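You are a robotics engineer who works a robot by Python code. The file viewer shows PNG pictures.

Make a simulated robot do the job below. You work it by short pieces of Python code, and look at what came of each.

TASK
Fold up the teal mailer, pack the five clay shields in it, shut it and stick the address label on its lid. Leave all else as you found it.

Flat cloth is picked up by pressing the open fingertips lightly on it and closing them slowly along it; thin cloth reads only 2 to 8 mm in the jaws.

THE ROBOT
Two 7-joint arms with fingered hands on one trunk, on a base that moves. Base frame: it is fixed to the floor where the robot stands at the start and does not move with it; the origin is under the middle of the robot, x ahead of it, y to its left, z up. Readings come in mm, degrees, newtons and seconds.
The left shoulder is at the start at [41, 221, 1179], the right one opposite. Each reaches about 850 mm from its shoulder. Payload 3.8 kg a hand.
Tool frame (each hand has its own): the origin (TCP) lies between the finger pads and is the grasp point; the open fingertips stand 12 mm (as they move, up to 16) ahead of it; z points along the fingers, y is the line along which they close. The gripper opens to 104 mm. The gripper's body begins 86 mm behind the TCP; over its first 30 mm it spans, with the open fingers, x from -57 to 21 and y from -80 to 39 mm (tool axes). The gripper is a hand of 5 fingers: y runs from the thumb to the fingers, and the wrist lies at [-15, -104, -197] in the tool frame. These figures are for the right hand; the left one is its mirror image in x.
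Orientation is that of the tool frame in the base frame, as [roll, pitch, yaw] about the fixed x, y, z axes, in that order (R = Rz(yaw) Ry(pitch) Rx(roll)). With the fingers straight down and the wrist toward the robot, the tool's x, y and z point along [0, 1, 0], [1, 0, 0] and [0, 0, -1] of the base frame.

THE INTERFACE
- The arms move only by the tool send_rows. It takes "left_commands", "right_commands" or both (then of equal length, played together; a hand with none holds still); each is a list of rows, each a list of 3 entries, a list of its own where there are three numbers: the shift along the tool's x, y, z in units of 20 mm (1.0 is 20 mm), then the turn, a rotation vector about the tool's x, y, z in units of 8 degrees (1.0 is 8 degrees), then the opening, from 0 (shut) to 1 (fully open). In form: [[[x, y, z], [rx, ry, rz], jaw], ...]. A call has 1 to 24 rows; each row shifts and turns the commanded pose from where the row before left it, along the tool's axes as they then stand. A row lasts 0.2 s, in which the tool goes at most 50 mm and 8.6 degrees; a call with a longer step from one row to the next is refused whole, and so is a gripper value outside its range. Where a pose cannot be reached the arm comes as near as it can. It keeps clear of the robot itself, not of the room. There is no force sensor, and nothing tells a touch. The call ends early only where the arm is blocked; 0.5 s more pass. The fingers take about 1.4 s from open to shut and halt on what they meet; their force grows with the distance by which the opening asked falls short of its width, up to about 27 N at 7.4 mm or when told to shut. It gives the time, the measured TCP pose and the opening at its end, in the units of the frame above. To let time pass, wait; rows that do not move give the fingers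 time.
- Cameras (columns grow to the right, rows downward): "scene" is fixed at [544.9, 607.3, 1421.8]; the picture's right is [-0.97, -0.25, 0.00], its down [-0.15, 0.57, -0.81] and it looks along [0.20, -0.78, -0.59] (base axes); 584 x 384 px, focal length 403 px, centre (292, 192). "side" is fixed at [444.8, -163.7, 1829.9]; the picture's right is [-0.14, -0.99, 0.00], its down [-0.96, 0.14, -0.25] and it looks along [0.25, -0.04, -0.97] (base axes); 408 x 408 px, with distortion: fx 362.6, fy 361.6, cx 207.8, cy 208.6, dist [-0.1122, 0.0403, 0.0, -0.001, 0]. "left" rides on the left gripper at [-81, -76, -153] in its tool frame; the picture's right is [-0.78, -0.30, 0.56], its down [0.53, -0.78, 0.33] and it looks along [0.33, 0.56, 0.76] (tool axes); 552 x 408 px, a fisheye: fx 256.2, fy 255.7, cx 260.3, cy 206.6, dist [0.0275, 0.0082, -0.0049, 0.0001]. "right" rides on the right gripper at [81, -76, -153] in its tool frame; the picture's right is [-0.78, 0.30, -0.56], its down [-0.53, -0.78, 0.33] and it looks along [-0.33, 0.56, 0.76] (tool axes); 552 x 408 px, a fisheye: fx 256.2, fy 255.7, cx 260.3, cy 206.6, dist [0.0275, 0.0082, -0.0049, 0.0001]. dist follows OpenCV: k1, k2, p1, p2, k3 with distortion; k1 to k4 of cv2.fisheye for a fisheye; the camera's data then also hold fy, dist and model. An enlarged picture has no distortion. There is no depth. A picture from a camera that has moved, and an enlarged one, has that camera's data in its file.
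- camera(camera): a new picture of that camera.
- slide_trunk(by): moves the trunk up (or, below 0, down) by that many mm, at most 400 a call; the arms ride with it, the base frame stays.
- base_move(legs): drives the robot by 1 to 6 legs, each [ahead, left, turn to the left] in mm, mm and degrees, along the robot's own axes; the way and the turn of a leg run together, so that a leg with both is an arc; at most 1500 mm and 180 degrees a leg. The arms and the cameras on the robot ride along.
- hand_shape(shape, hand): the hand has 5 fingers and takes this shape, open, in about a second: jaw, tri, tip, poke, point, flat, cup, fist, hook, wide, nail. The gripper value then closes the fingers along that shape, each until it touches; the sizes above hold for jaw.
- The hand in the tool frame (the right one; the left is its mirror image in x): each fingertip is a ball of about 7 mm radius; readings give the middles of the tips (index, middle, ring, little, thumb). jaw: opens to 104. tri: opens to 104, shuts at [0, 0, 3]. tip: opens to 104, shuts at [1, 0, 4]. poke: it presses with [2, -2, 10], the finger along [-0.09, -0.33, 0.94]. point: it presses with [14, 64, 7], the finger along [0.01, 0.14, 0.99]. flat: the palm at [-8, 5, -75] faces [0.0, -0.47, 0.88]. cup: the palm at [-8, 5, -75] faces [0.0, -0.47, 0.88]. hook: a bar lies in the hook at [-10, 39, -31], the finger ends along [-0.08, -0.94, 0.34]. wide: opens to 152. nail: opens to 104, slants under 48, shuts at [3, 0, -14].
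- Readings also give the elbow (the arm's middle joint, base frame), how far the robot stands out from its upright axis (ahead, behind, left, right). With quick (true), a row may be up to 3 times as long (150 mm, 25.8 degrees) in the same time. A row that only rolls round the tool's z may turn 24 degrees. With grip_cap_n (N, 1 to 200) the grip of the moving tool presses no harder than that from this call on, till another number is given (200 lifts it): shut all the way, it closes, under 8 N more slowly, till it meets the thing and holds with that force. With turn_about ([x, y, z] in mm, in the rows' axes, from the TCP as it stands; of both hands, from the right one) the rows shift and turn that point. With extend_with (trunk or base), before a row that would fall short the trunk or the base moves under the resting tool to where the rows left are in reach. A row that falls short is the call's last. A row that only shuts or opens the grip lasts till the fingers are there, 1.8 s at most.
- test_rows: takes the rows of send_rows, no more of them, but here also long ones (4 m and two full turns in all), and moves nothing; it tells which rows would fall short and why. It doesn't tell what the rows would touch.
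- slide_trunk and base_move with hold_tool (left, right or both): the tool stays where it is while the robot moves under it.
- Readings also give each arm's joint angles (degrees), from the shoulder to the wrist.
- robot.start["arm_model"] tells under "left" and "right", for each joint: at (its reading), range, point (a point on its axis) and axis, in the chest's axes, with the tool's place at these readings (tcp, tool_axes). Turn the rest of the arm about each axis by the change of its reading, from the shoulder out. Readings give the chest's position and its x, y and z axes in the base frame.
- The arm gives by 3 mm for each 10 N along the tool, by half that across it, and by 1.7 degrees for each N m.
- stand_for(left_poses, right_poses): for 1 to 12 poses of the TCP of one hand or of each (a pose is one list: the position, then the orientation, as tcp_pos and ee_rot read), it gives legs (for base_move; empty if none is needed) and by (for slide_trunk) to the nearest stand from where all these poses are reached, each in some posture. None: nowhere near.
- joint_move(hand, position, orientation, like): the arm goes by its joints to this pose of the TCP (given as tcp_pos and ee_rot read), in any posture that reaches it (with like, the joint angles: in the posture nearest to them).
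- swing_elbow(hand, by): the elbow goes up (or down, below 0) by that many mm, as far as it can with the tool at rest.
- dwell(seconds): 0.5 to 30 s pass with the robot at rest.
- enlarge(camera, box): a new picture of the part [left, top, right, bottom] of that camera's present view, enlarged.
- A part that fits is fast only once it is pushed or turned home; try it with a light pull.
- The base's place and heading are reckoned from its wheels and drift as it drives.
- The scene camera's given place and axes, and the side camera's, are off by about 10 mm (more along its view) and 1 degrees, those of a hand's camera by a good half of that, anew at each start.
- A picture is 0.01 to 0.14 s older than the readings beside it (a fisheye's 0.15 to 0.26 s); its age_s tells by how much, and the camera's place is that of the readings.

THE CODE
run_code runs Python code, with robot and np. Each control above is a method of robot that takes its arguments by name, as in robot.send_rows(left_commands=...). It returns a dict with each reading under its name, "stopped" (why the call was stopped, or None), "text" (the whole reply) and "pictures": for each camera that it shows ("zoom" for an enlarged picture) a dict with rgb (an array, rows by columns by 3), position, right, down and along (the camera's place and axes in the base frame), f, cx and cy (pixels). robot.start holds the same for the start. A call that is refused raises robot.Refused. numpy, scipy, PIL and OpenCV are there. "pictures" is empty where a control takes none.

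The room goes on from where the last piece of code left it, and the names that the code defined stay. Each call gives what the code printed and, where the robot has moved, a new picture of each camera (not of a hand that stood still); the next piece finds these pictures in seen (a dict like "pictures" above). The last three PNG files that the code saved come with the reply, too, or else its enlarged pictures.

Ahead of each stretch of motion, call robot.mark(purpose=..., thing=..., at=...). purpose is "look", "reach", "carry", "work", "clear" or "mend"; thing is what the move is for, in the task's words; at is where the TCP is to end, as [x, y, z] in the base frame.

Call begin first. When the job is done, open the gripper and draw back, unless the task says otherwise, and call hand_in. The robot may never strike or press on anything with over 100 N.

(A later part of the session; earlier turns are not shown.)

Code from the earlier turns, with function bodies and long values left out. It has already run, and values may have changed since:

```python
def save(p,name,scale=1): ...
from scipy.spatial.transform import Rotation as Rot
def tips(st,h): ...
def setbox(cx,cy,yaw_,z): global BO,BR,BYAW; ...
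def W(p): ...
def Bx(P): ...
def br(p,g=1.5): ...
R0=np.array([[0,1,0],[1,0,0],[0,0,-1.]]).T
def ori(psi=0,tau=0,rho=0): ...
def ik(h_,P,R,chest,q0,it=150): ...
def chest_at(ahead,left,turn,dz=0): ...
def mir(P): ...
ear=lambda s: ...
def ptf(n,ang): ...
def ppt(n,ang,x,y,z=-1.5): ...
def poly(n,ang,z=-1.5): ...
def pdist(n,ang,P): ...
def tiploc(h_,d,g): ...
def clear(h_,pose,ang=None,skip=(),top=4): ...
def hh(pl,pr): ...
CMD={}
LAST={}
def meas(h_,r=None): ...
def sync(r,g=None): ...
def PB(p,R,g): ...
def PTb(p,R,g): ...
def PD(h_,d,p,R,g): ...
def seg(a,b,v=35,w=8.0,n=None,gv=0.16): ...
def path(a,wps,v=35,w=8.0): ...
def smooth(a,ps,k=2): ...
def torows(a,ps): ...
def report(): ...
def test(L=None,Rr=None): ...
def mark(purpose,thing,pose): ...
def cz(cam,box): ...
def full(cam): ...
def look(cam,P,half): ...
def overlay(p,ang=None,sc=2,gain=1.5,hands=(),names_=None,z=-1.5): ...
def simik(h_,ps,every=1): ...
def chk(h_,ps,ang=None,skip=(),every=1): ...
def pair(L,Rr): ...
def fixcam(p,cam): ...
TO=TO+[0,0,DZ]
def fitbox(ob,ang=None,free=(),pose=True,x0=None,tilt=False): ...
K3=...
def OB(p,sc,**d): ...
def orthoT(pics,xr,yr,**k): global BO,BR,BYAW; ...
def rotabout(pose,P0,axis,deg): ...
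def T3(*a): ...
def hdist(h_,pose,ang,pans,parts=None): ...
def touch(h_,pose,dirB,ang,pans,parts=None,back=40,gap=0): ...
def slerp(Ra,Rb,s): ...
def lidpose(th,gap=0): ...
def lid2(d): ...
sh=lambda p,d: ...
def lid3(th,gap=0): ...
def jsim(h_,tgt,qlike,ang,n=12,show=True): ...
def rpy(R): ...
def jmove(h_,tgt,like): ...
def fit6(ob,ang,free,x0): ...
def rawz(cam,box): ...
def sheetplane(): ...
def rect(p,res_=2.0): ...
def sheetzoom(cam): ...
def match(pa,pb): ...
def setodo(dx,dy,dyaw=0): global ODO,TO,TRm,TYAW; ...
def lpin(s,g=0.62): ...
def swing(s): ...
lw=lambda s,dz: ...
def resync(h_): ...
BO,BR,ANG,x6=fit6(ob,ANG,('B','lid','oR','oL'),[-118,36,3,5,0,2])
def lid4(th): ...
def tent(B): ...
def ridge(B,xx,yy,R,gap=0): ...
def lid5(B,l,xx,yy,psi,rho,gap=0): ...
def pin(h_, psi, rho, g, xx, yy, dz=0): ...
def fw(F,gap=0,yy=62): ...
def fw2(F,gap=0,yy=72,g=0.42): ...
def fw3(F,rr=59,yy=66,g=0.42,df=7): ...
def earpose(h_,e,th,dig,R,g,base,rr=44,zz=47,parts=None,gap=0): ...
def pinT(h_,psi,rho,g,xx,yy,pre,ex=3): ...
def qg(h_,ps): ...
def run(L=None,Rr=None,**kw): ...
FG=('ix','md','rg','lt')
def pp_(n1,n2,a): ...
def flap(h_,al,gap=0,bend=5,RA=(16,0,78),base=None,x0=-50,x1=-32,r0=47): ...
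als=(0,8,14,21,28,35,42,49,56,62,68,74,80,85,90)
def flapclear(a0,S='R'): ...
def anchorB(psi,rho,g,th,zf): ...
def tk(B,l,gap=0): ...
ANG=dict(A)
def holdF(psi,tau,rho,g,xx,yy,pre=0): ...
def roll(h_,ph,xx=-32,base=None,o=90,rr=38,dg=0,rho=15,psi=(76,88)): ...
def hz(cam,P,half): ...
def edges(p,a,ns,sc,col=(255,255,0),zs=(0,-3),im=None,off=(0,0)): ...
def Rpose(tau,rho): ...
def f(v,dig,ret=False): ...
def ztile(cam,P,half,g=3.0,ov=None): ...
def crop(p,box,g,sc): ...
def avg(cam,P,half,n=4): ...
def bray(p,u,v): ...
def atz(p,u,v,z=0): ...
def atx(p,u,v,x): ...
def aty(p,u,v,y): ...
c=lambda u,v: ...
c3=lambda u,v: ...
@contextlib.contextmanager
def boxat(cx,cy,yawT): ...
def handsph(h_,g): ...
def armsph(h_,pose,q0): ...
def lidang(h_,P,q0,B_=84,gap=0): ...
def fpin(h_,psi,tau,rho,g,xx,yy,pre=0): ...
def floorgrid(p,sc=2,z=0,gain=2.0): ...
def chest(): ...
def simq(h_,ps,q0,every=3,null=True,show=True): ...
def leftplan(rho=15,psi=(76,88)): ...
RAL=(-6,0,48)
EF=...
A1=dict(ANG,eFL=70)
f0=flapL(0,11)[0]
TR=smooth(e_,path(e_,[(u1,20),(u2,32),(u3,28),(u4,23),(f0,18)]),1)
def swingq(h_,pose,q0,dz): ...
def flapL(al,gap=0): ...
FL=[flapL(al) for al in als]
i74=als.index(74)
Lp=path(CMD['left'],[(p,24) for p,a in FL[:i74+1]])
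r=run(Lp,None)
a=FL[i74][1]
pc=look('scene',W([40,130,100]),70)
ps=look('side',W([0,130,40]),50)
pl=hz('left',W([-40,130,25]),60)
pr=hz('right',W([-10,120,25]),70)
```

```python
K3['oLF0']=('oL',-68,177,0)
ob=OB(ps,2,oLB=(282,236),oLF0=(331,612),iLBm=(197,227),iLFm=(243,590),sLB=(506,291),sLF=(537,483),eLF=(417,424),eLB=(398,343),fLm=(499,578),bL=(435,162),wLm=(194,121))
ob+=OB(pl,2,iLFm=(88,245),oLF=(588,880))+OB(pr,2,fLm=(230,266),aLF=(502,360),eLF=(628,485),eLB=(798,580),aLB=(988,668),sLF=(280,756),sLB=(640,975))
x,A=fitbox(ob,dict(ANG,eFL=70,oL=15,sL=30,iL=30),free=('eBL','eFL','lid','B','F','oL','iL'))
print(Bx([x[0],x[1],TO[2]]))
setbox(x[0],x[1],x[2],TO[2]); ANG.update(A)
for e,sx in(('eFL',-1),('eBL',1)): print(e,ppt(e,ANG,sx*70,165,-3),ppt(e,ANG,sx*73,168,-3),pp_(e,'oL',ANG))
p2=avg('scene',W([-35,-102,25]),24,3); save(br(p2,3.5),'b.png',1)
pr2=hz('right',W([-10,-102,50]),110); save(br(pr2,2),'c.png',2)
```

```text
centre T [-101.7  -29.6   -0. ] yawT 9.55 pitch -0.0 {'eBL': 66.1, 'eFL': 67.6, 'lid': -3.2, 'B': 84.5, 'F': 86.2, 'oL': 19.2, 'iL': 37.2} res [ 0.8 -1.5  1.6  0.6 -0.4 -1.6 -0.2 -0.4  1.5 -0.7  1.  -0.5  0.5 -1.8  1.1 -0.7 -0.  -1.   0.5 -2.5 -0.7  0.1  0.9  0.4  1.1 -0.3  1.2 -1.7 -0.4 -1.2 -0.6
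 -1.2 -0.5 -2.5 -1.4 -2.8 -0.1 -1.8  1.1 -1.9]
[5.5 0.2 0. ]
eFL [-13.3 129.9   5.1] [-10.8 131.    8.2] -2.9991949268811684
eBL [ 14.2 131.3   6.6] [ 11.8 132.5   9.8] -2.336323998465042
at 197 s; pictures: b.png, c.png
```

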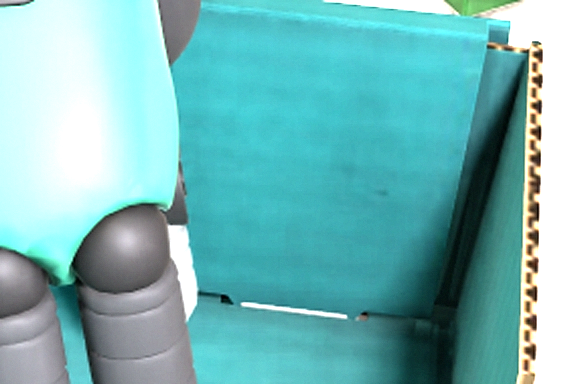

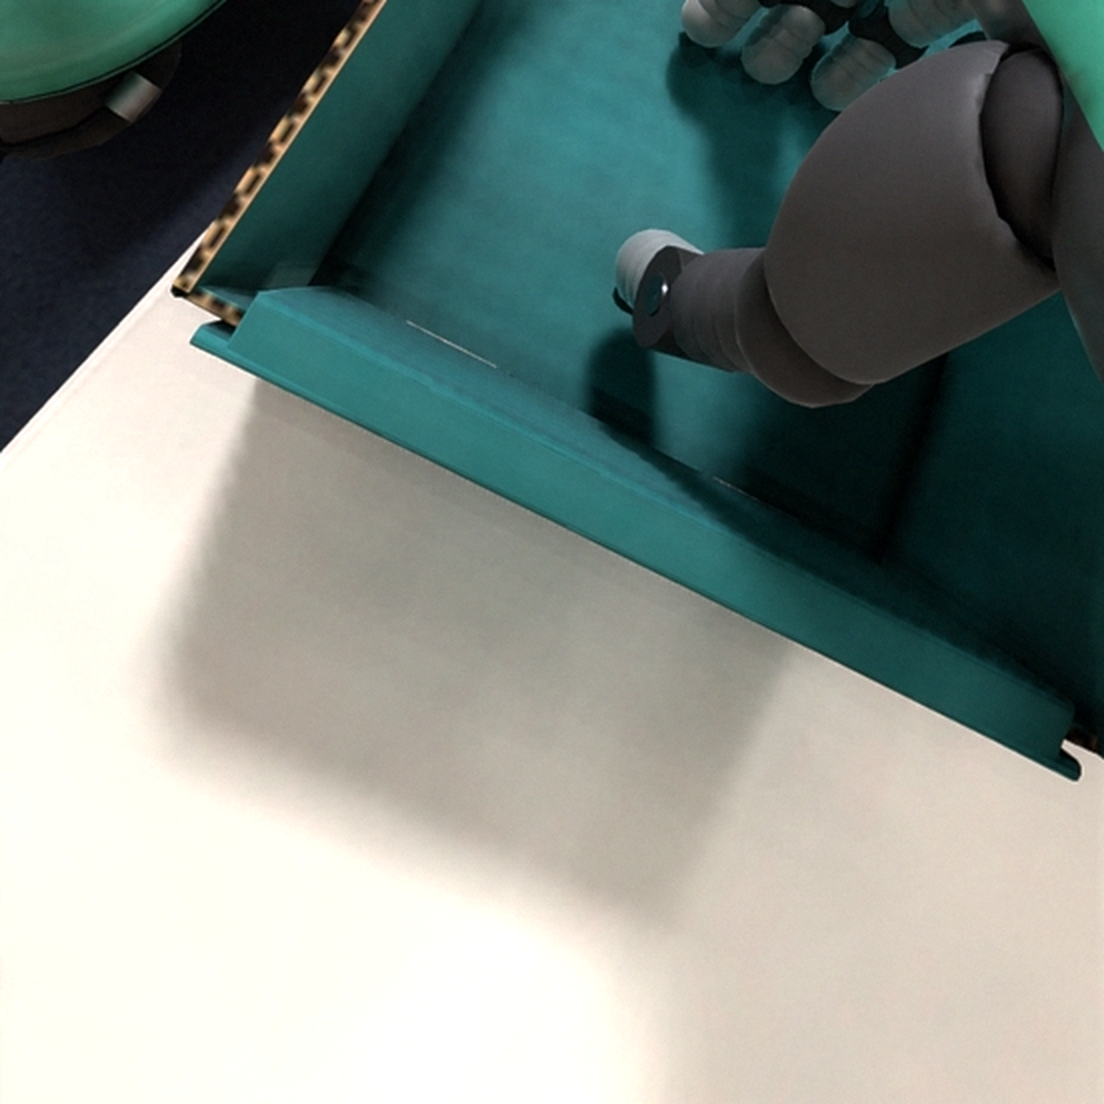

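```python
_hs1=handsph
def handsph(h_,g):
    S,N=_hs1(h_,g); S=S.copy(); k=[i for i,n in enumerate(N) if n=='th0']; S[k,3]=[19,21,20,17,13]; return S,N
print(ANG); print(Rot.from_matrix(BR.T@CMD['left'][1]@R0.T).as_euler('yxz',degrees=True),Bx(tips(LAST['r'],'left')))
def TH(x,y,z,psi,tau,rho,g): return PD('left','th',[x,y,z],ori(psi,tau,rho),g)
def earang(P,e,a):
    for th in np.arange(60,140,1.):
        if hdist('left',P,dict(a,**{e:th}),[e],FG)>=0: return th
def wallang(P,al,lo=30):
    # bend at which the inner wall is free of the thumb, and its room to fingers and palm
    for b in np.arange(lo,130,2.):
        a=dict(ANG,oL=al,sL=b/2,iL=b/2)
        if hdist('left',P,a,['iL'],('th',))>=0: return b,round(hdist('left',P,a,['iL'],FG+('palm',)),1),round(hdist('left',P,a,['oL','sL'],('th',)),1)
def rep(P,al):
    a=dict(ANG,oL=al); t=[np.round(Bx(P[0]+P[1]@tiploc('left',d,P[2]))).astype(int).tolist() for d in('ix','md','rg')]
    print(al,t,'ears',earang(P,'eFL',a),earang(P,'eBL',a),'bend',wallang(P,al),clear('left',P,a,skip=('eFL','eBL','iL','sL','oL'),top=2),round(hdist('left',P,dict(a,sL=20,iL=20),['oL'],FG)))
psi_,rho_=-80,4
for v,al in [((-22,214,56,psi_,36,rho_,.5),18),((-21,214,36,psi_,28,rho_,.5),18),((-20,214,22,psi_,22,rho_,.5),18),((-20,198,22,psi_,18,rho_,.5),18),((-20,183,23,psi_,14,rho_,.5),18),((-20,176,36,psi_,7,rho_,.5),30),((-20,167,47,psi_,3,rho_,.5),42),((-20,151,60,psi_,10,rho_,.5),60)]:
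    rep(TH(*v),al)
```

```text
{'B': 84.5, 'lid': -3.2, 'wL': 16.7, 'wR': -1.0, 'eBL': 66.1, 'eBR': 90, 'F': 86.2, 'eFR': 90, 'oR': 90, 'sR': 90, 'iR': 90, 'eFL': 67.6, 'oL': 19.2, 'sL': 30, 'iL': 37.2}
[-47.4  -7.6 -72. ] [[-42.3 141.  114.6]
 [-26.8 146.2 112.9]
 [-11.2 153.4 112.5]
 [  1.2 165.  121. ]
 [-57.3 184.6  66. ]]
18 [[-21, 159, 94], [-4, 162, 95], [11, 166, 99]] ears 60.0 60.0 bend (np.float64(38.0), np.float64(41.4), np.float64(39.5)) [(41.1, 'wL', 'lt2'), (52.0, 'table', 'th2')] 67
18 [[-19, 155, 66], [-2, 157, 67], [14, 161, 72]] ears 60.0 60.0 bend (np.float64(36.0), np.float64(31.8), np.float64(28.9)) [(32.0, 'table', 'th2'), (41.3, 'wL', 'lt1')] 41
18 [[-17, 152, 46], [0, 154, 46], [16, 158, 51]] ears 60.0 60.0 bend (np.float64(40.0), np.float64(21.8), np.float64(26.9)) [(18.0, 'table', 'th2'), (43.4, 'wL', 'rg0')] 23
18 [[-16, 134, 41], [1, 137, 42], [16, 140, 47]] ears 74.0 67.0 bend (np.float64(58.0), np.float64(17.8), np.float64(11.7)) [(18.0, 'table', 'th2'), (32.4, 'wL', 'lt0')] 24
18 [[-16, 118, 38], [1, 121, 38], [17, 124, 44]] ears 60.0 90.0 bend (np.float64(120.0), np.float64(-7.5), np.float64(-0.0)) [(19.0, 'table', 'th2'), (25.0, 'wL', 'lt0')] 26
30 [[-15, 110, 43], [2, 113, 43], [18, 115, 49]] ears 60.0 60.0 bend (np.float64(120.0), np.float64(-8.1), np.float64(-0.3)) [(22.1, 'wL', 'lt0'), (32.0, 'table', 'th2')] 28
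42 [[-15, 101, 49], [2, 103, 50], [18, 106, 55]] ears 60.0 60.0 bend (np.float64(116.0), np.float64(-8.6), np.float64(-0.6)) [(24.0, 'wL', 'lt1'), (32.4, 'lid', 'lt1')] 33
60 [[-15, 85, 70], [2, 88, 71], [17, 91, 76]] ears 60.0 60.0 bend (np.float64(58.0), np.float64(-8.2), np.float64(-0.3)) [(31.5, 'wL', 'lt1'), (34.3, 'lid', 'lt1')] 45
at 197 s; pictures: none, as the robot has not moved
```

```python
def earang(P,e,a):
    for th in np.arange(135,55,-1.):
        if hdist('left',P,dict(a,**{e:th}),[e],FG)<0: return th+1
    return '-'
def TC(al,b,x,psi,tau,rho,g,out=0):
    a=dict(ANG,oL=al,sL=b/2,iL=b/2); P=ppt('sL',a,x,183.3,-10); P[1]+=out
    return TH(*P,psi,tau,rho,g)
def wallang(P,al,lo=30):
    for b in np.arange(lo,130,2.):
        a=dict(ANG,oL=al,sL=b/2,iL=b/2)
        if hdist('left',P,a,['iL'],('th0','th1'))>=0: return float(b),float(round(hdist('left',P,a,['iL'],FG+('palm',)),1)),float(round(hdist('left',P,a,['oL','sL','iL'],('th2',)),1))
for g in (0.5,0.6):
  print('g',g)
  for al,b,tau in [(18,60,28),(18,66,22),(18,70,16),(30,60,14),(30,60,8),(42,50,8),(42,50,2),(55,40,10),(55,40,25)]:
    P=TC(al,b,-20,psi_,tau,rho_,g); print(tau,np.round(Bx(P[0]+P[1]@tiploc('left','th',g))),end=' '); rep(P,al)
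```

```text
g 0.5
28 [-20. 184.  19.] 18 [[-18, 125, 49], [-1, 127, 49], [15, 131, 54]] ears 80.0 75.0 bend (60.0, 16.3, -0.3) [(14.7, 'table', 'th2'), (31.8, 'wL', 'lt1')] 34
22 [-20. 184.  19.] 18 [[-17, 122, 43], [0, 125, 43], [16, 128, 49]] ears 86.0 78.0 bend (66.0, 15.4, -0.5) [(15.2, 'table', 'th2'), (29.2, 'wL', 'lt0')] 29
16 [-20. 184.  20.] 18 [[-16, 120, 37], [1, 123, 37], [17, 126, 42]] ears 92.0 88.0 bend (72.0, 14.6, -0.8) [(15.6, 'table', 'th2'), (26.8, 'wL', 'lt0')] 24
14 [-20. 178.  34.] 30 [[-16, 114, 49], [1, 116, 49], [17, 119, 55]] ears 95.0 87.0 bend (62.0, 14.2, -0.3) [(23.0, 'wL', 'lt0'), (30.0, 'table', 'th2')] 32
8 [-20. 178.  34.] 30 [[-15, 112, 42], [2, 115, 42], [18, 118, 48]] ears 102.0 95.0 bend (68.0, 13.3, -0.6) [(22.0, 'wL', 'lt0'), (30.0, 'table', 'th2')] 26
8 [-20. 170.  47.] 42 [[-15, 104, 55], [2, 106, 55], [18, 109, 61]] ears 103.0 95.0 bend (54.0, 15.5, -0.2) [(23.9, 'wL', 'lt1'), (36.2, 'B', 'lt2')] 35
2 [-20. 170.  47.] 42 [[-14, 103, 48], [2, 106, 48], [18, 108, 54]] ears 108.0 103.0 bend (62.0, 12.4, -0.3) [(23.1, 'wL', 'lt1'), (32.3, 'B', 'lt2')] 30
10 [-20. 158.  58.] 55 [[-15, 92, 69], [2, 95, 69], [17, 97, 75]] ears - - bend (40.0, 14.8, 0.0) [(29.4, 'wL', 'lt1'), (35.1, 'lid', 'lt1')] 43
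25 [-20. 158.  58.] 55 [[-17, 97, 85], [0, 99, 86], [15, 103, 91]] ears - - bend (30.0, 12.1, -0.5) [(30.6, 'wL', 'lt0'), (44.0, 'lid', 'lt1')] 49
g 0.6
28 [-20. 184.  19.] 18 [[-17, 116, 54], [0, 118, 54], [16, 122, 59]] ears 89.0 82.0 bend (62.0, 19.0, -0.5) [(14.7, 'table', 'th2'), (27.2, 'wL', 'lt1')] 41
22 [-20. 184.  19.] 18 [[-15, 113, 47], [1, 115, 47], [17, 119, 52]] ears 94.0 87.0 bend (68.0, 19.0, -0.7) [(15.2, 'table', 'th2'), (25.6, 'wL', 'lt1')] 36
16 [-20. 184.  20.] 18 [[-14, 110, 40], [2, 113, 40], [18, 116, 45]] ears 101.0 95.0 bend (74.0, 18.5, -1.0) [(15.6, 'table', 'th2'), (23.7, 'wL', 'lt0')] 30
14 [-20. 178.  34.] 30 [[-14, 104, 51], [3, 106, 52], [19, 109, 57]] ears 103.0 97.0 bend (64.0, 18.1, -0.5) [(22.5, 'wL', 'lt1'), (30.0, 'table', 'th2')] 39
8 [-20. 178.  34.] 30 [[-13, 102, 44], [3, 105, 44], [20, 108, 49]] ears 109.0 104.0 bend (70.0, 17.2, -0.8) [(21.7, 'wL', 'lt1'), (30.0, 'table', 'th2')] 33
8 [-20. 170.  47.] 42 [[-13, 94, 56], [3, 96, 57], [20, 99, 62]] ears 110.0 106.0 bend (58.0, 17.1, -0.2) [(25.2, 'wL', 'lt1'), (32.0, 'lid', 'lt1')] 43
2 [-20. 170.  47.] 42 [[-13, 93, 48], [4, 96, 49], [20, 98, 54]] ears 115.0 113.0 bend (64.0, 16.3, -0.5) [(24.1, 'wL', 'lt1'), (28.9, 'lid', 'lt1')] 37
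10 [-20. 158.  58.] 55 [[-14, 82, 71], [3, 85, 71], [19, 87, 76]] ears - - bend (42.0, 18.7, 0.1) [(30.7, 'wL', 'lt1'), (32.9, 'lid', 'lt1')] 53
25 [-20. 158.  58.] 55 [[-16, 88, 90], [1, 90, 90], [17, 94, 95]] ears - - bend (30.0, 18.9, -0.5) [(32.1, 'wL', 'lt0'), (40.8, 'lid', 'lt1')] 59
at 197 s; pictures: none, as the robot has not moved
```

```python
P1=TH(-45,208,56,-74,41,-4,.5); P2=TH(-27,215,37,-78,30,2,.5); P3=TH(-20,213,22,psi_,22,rho_,.5)
Lp=smooth(CMD['left'],path(CMD['left'],[(P1,14),(P2,14),(P3,10)]),1)
print([clear('left',p,dict(ANG,sL=18,iL=18),skip=('iL',),top=1)[0] for p in Lp])
o=simq('left',Lp,LAST['r']['left_joint angles'],every=3,null=False)
mark('mend','mailer: get the fingers behind the left ears, which prop the side wall',P3)
r=run(Lp,None)
a=dict(ANG,oL=15,sL=19,iL=19)
pl=hz('left',W([-20,150,35]),110); save(overlay(pl,a,2,1.8,hands=('left',),names_=['oL','sL','iL','eFL','eBL']),'b.png',1)
pr=hz('right',W([-10,130,35]),75); save(overlay(pr,a,2,1.8,hands=('left',),names_=['oL','sL','iL','eFL','eBL']),'c.png',1)
print(Bx(tips(LAST['r'],'left')))
```

```text
[(31.1, 'sL', 'th2'), (32.6, 'sL', 'th2'), (32.1, 'sL', 'th2'), (30.7, 'sL', 'th2'), (25.0, 'eFL', 'ix2'), (19.6, 'eFL', 'ix2'), (15.4, 'eFL', 'ix2'), (11.7, 'eFL', 'ix2')]
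0 [-43. 175.  85.] [  2.  33.  -6. 108. 105. -52. -67.] dq 2 e 0 elb [-570.  402.  130.]
3 [-27. 187.  64.] [ 10.  38. -11. 104.  98. -56. -65.] dq 3 e 0 elb [-540.  419.  146.]
6 [-18. 185.  43.] [ 16.  40. -18. 103.  90. -57. -61.] dq 3 e 0 elb [-516.  423.  155.]
7 [-16. 183.  37.] [ 18.  40. -20. 102.  87. -58. -60.] dq 3 e 0 elb [-509.  422.  157.]
left tcpB [-15.9 181.9  38.8] err [-0.1 -1.2  1.8] rot [-0.1 -0.   0.2] gap 52.0 q [ 18.  40. -19. 103.  87. -58. -59.] elbT [-508.  422.  155.]
right tcpB [-11.7 -44.4  18.8] err [3.2 0.8 5.9] rot [ 0.5 -1.1 -0.2] gap 41.4 q [ 62.  13. -47.  52.  72. -99. -70.] elbT [-331. -243.  229.]
[[-16.1 149.6  47.2]
 [ -0.  152.5  48.9]
 [ 16.3 156.4  52.6]
 [ 29.  160.7  66.1]
 [-20.2 211.9  23.6]]
at 200 s; pictures: scene, left, side, b.png, c.png
```

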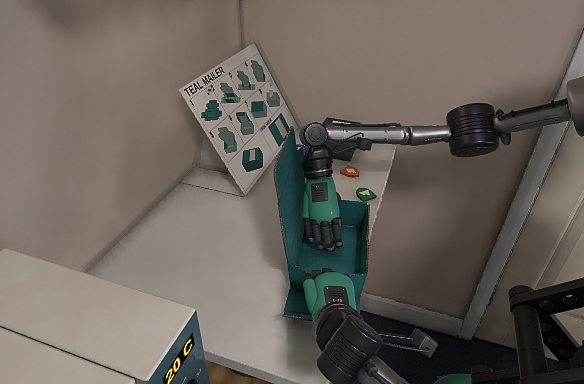

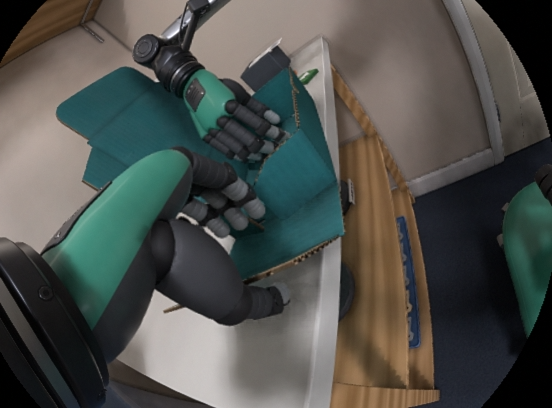

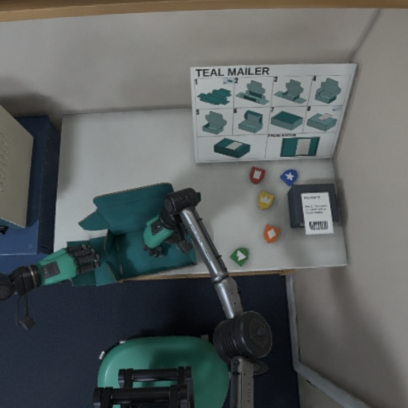

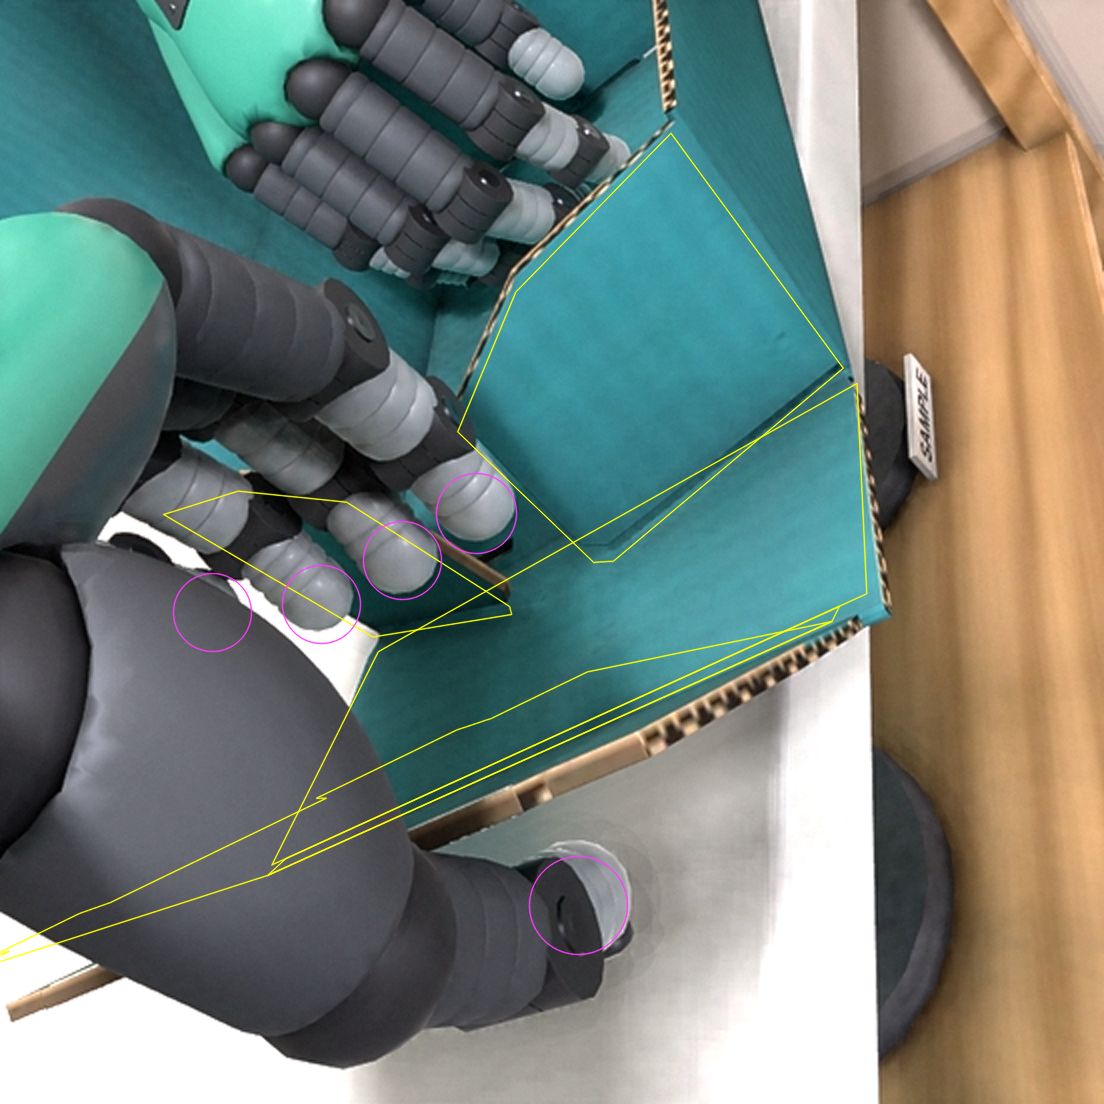

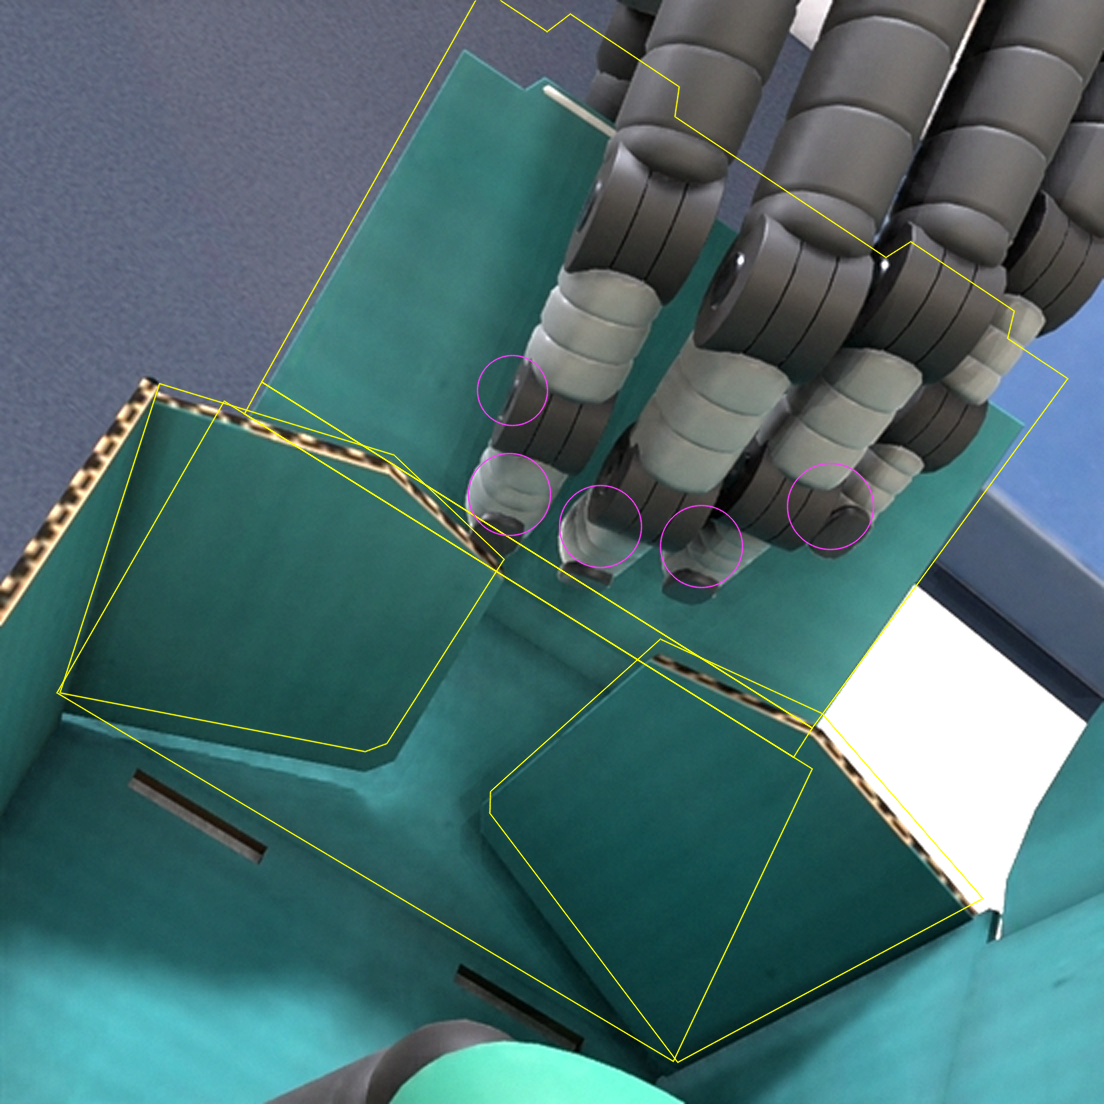

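```python
ob=OB(pl,2,oLF0=(889,608),iLFm=(648,742),iLBm=(12,1015),eLF=(462,405))
x,A=fitbox(ob,dict(ANG,oL=8,sL=19,iL=19),free=('oL','iL','eFL'),pose=False)
al0=max(4,A['oL'])
Q=[TH(-20,203,14,psi_,21,rho_,.5),TH(-20,193,10,psi_,21,rho_,.5),TC(10,70,-20,psi_,21,rho_,.5),TC(18,68,-20,psi_,16,rho_,.5),TC(26,64,-20,psi_,11,rho_,.5),TC(34,58,-20,psi_,7,rho_,.5),TC(42,50,-20,psi_,5,rho_,.5)]
for p,al in zip(Q,(al0,al0,10,18,26,34,42)): print(np.round(Bx(p[0]+p[1]@tiploc('left','th',.5))),end=' '); rep(p,al)
mark('mend','mailer: push the left ears in and start the side wall up',Q[3])
r=run(path(CMD['left'],[(p,7) for p in Q[:4]]),None)
a=dict(ANG,oL=18,sL=35,iL=35,eFL=92,eBL=88)
pl=hz('left',W([-20,150,35]),110); save(overlay(pl,a,2,1.8,hands=('left',),names_=['oL','sL','iL','eFL','eBL']),'b.png',1)
pr=hz('right',W([-10,130,35]),75); save(overlay(pr,a,2,1.8,hands=('left',),names_=['oL','sL','iL','eFL','eBL']),'c.png',1)
print(Bx(tips(LAST['r'],'left')))
```

```text
centre T [-101.7  -29.6   -0. ] yawT 9.57 pitch -0.0 {'oL': 9.2, 'iL': 22.7, 'eFL': 75.1} res [-0.3  1.5 -0.5  0.1 -0.9  0.3 -2.3  0.4]
[-20. 203.  14.] 9.2 [[-17, 140, 37], [0, 143, 37], [16, 146, 42]] ears 68.0 62.0 bend (62.0, 20.0, 10.1) [(10.0, 'table', 'th2'), (39.7, 'wL', 'lt1')] 24
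[-20. 193.  10.] 9.2 [[-17, 130, 33], [0, 133, 33], [16, 136, 38]] ears 79.0 72.0 bend (70.0, 17.5, 4.4) [(6.0, 'table', 'th2'), (32.1, 'base', 'ix2')] 22
[-20. 186.   9.] 10 [[-17, 124, 32], [0, 126, 32], [16, 130, 37]] ears 86.0 82.0 bend (74.0, 16.4, -1.0) [(4.8, 'table', 'th2'), (27.9, 'base', 'ix2')] 21
[-20. 184.  19.] 18 [[-16, 120, 37], [1, 123, 37], [17, 126, 42]] ears 92.0 88.0 bend (72.0, 14.5, -0.8) [(15.4, 'table', 'th2'), (26.8, 'wL', 'lt0')] 24
[-20. 181.  29.] 26 [[-15, 115, 41], [1, 118, 41], [17, 121, 47]] ears 98.0 92.0 bend (68.0, 15.0, -0.7) [(22.8, 'wL', 'lt0'), (25.4, 'table', 'th2')] 26
[-20. 176.  39.] 34 [[-15, 110, 46], [2, 112, 46], [18, 115, 51]] ears 103.0 95.0 bend (64.0, 14.4, -0.5) [(22.2, 'wL', 'lt1'), (34.6, 'table', 'th2')] 29
[-20. 170.  47.] 42 [[-15, 103, 52], [2, 106, 52], [18, 108, 57]] ears 105.0 99.0 bend (58.0, 13.9, -0.2) [(23.5, 'wL', 'lt1'), (34.3, 'B', 'lt2')] 33
left tcpB [-15.7 152.5  32.9] err [-0.4 -0.5  1.7] rot [ 0.  -0.2  0.1] gap 53.0 q [ 24.  37. -26. 103.  76. -60. -50.] elbT [-484.  413.  153.]
right tcpB [-12.3 -43.   20.3] err [2.6 2.2 7.4] rot [ 0.6 -1.3 -0.3] gap 41.4 q [ 62.  13. -47.  52.  72. -99. -70.] elbT [-331. -243.  229.]
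[[-15.6 119.5  37.9]
 [  0.4 122.3  39.6]
 [ 16.8 126.   43.4]
 [ 29.6 128.9  57.2]
 [-20.7 185.3  20.6]]
at 202 s; pictures: scene, left, side, b.png, c.png
```

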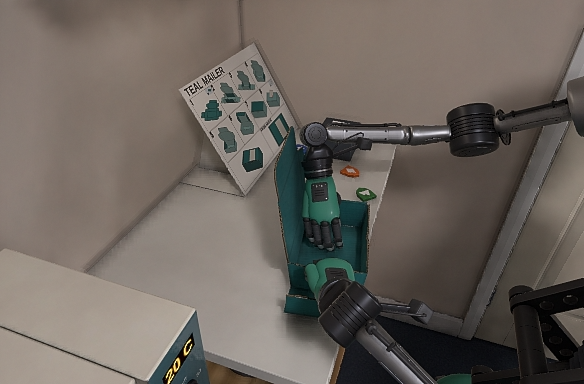

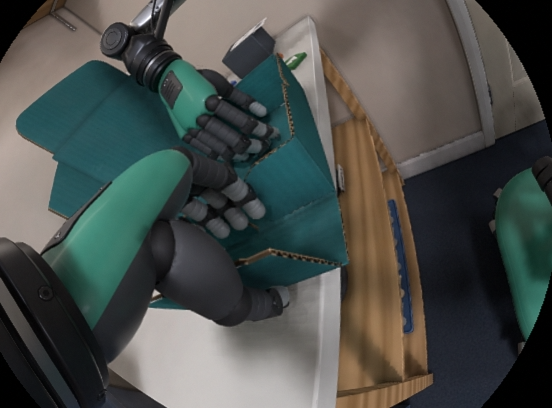

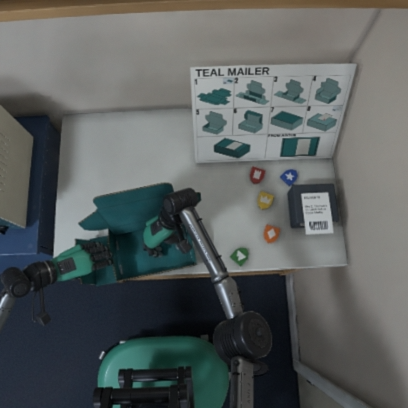

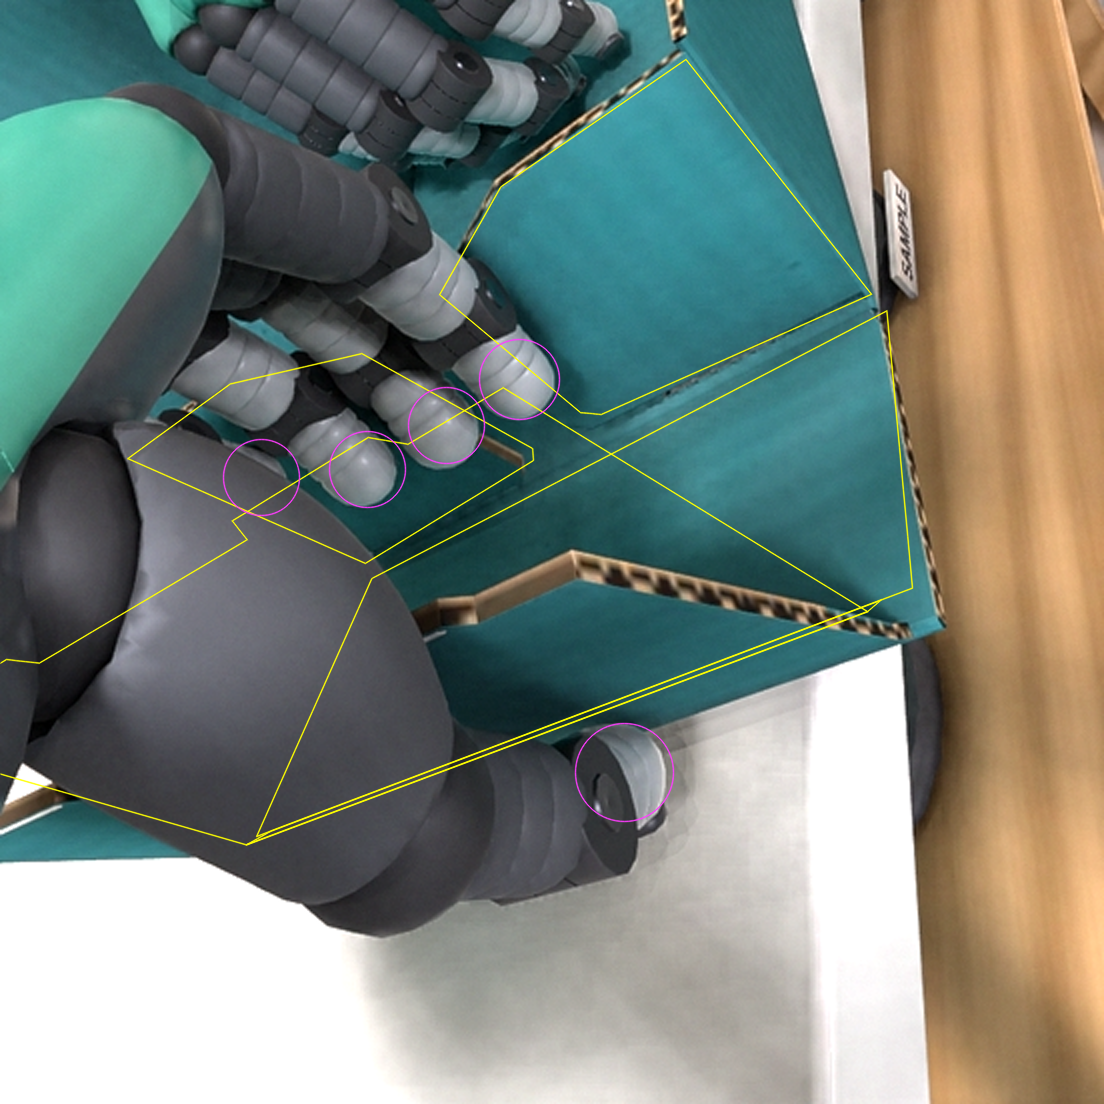

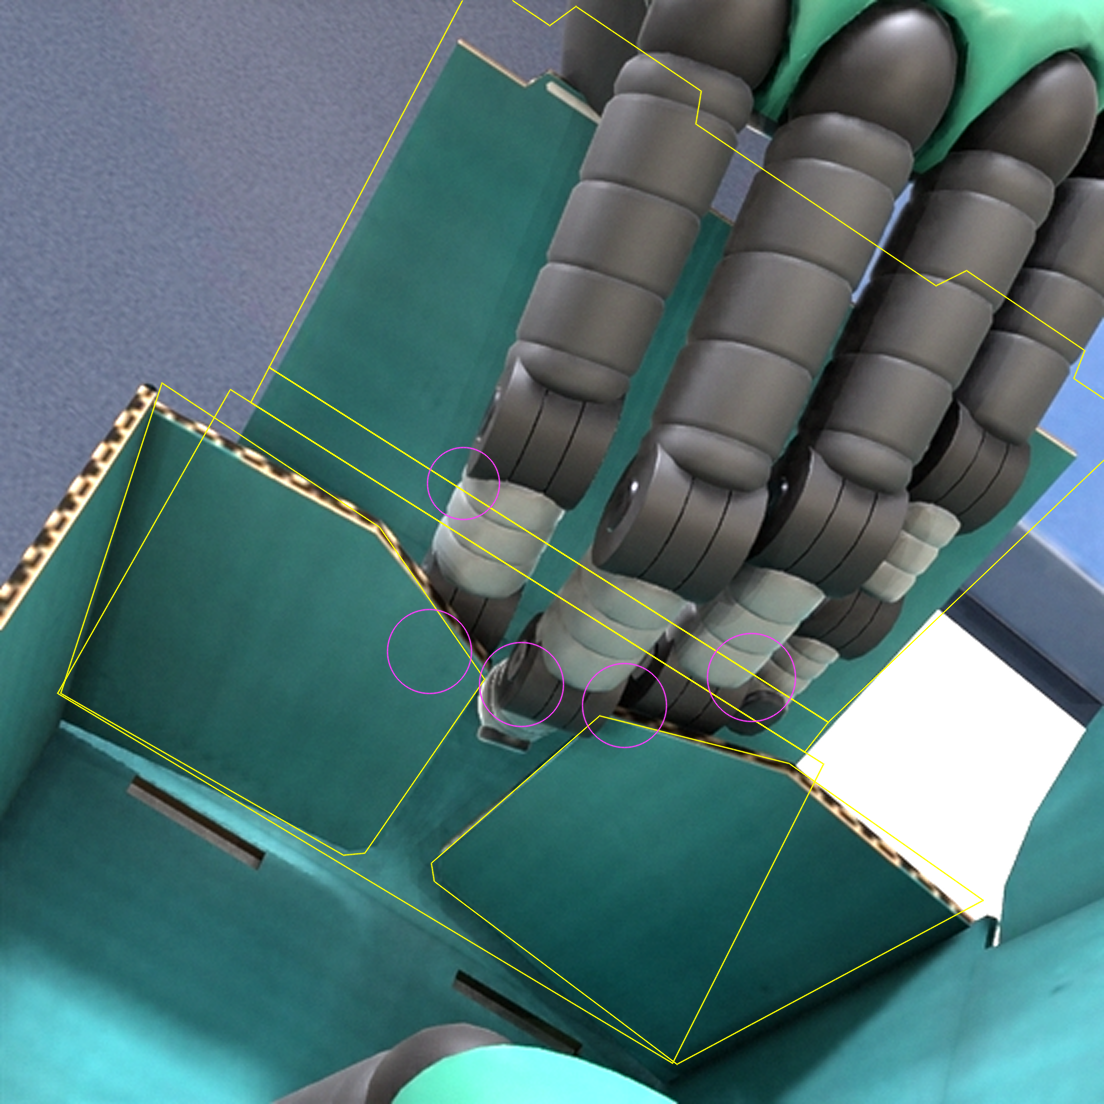

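```python
ps=look('side',W([0,130,40]),50); save(overlay(ps,a,2,2.2,hands=('left',)),'a.png',1)
ob=OB(pl,2,oLF0=(938,617),iLFm=(573,565))+OB(pr,2,iLFm=(461,42),iLBm=(1075,453))
x,A=fitbox(ob,dict(ANG,oL=8,sL=32,iL=32),free=('oL','iL'),pose=False)
pl2=hz('left',W([-45,175,15]),45); save(overlay(pl2,A,2,2.2,hands=('left',),names_=['oL','sL','iL','base']),'b.png',1)
P=meas('left')+(0.5,); print(hdist('left',P,A,['iL','sL','oL'],('th2',)),hdist('left',P,A,['iL'],('th1',)),hdist('left',P,A,['iL'],('th0',)))
```

```text
centre T [-101.7  -29.6   -0. ] yawT 9.54 pitch 0.0 {'oL': 8.7, 'iL': 39.5} res [ 1.6  1.8  1.9 -1.1 -1.  -1.8  0.2 -1.1]
-7.663806091806211 -8.954633002080563 -11.512433113889516
at 202 s; pictures: a.png, b.png
```

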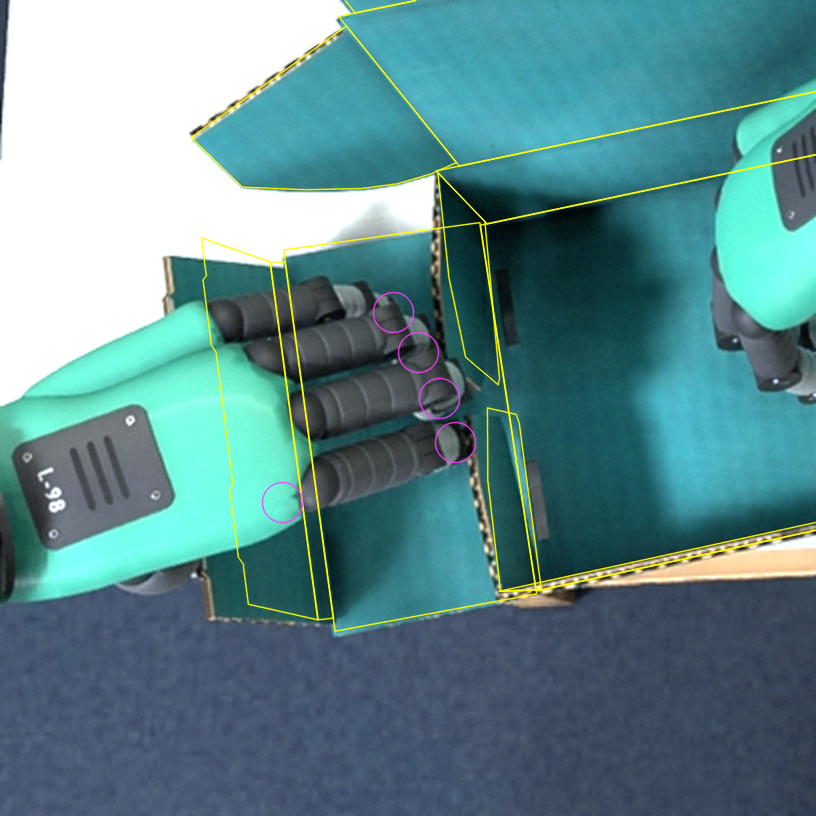

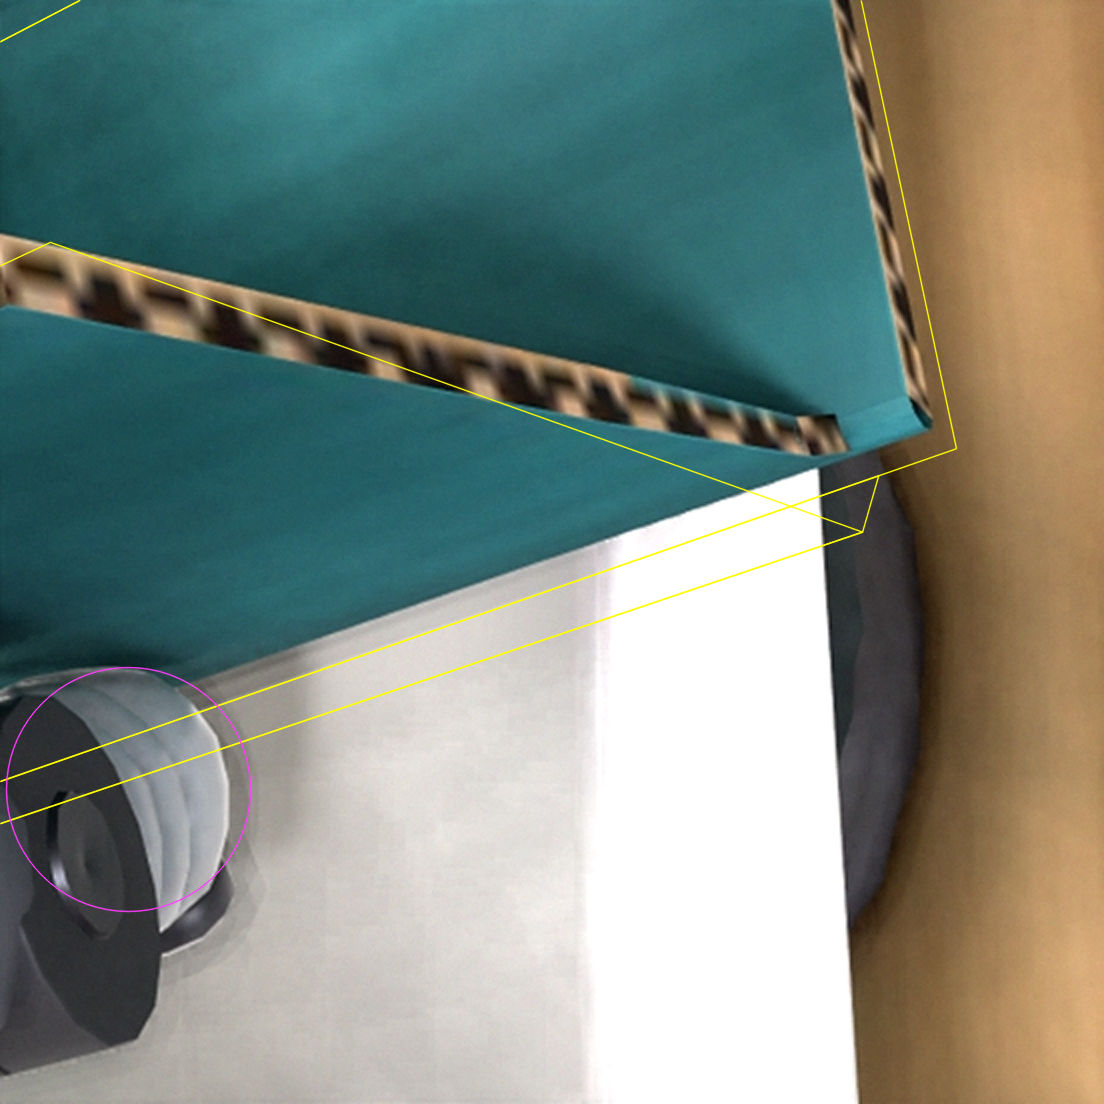

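```python
Q=[TH(-20,179,28,psi_,13,rho_,.5),TH(-20,173,37,psi_,10,rho_,.5),TH(-20,166,44,psi_,7,rho_,.5)]
mark('work','mailer: raise the left side wall',Q[-1])
r=run(path(CMD['left'],[(p,6) for p in Q]),None)
a=dict(ANG,oL=32,sL=50,iL=20,eFL=105,eBL=100)
pl=hz('left',W([-20,140,45]),110); save(overlay(pl,a,2,1.8,hands=('left',),names_=['oL','sL','iL','eFL','eBL']),'b.png',1)
pr=hz('right',W([-10,120,45]),85); save(overlay(pr,a,2,1.8,hands=('left',),names_=['oL','sL','iL','eFL','eBL']),'c.png',1)
print(Bx(tips(LAST['r'],'left')))
```

```text
left tcpB [-14.4 134.8  53.5] err [0.3 1.5 2.8] rot [ 0.2 -0.3  0.1] gap 53.5 q [ 33.  34. -32. 104.  66. -68. -37.] elbT [-446.  399.  162.]
right tcpB [-12.8 -43.7  18.8] err [2.2 1.5 5.9] rot [ 0.3 -1.2 -0.3] gap 41.4 q [ 62.  13. -47.  52.  72. -99. -70.] elbT [-335. -244.  231.]
[[-13.7 100.8  53.2]
 [  2.2 104.2  55. ]
 [ 18.6 107.5  59. ]
 [ 31.8 108.4  72.6]
 [-20.7 170.7  46.5]]
at 204 s; pictures: scene, left, side, b.png, c.png
```

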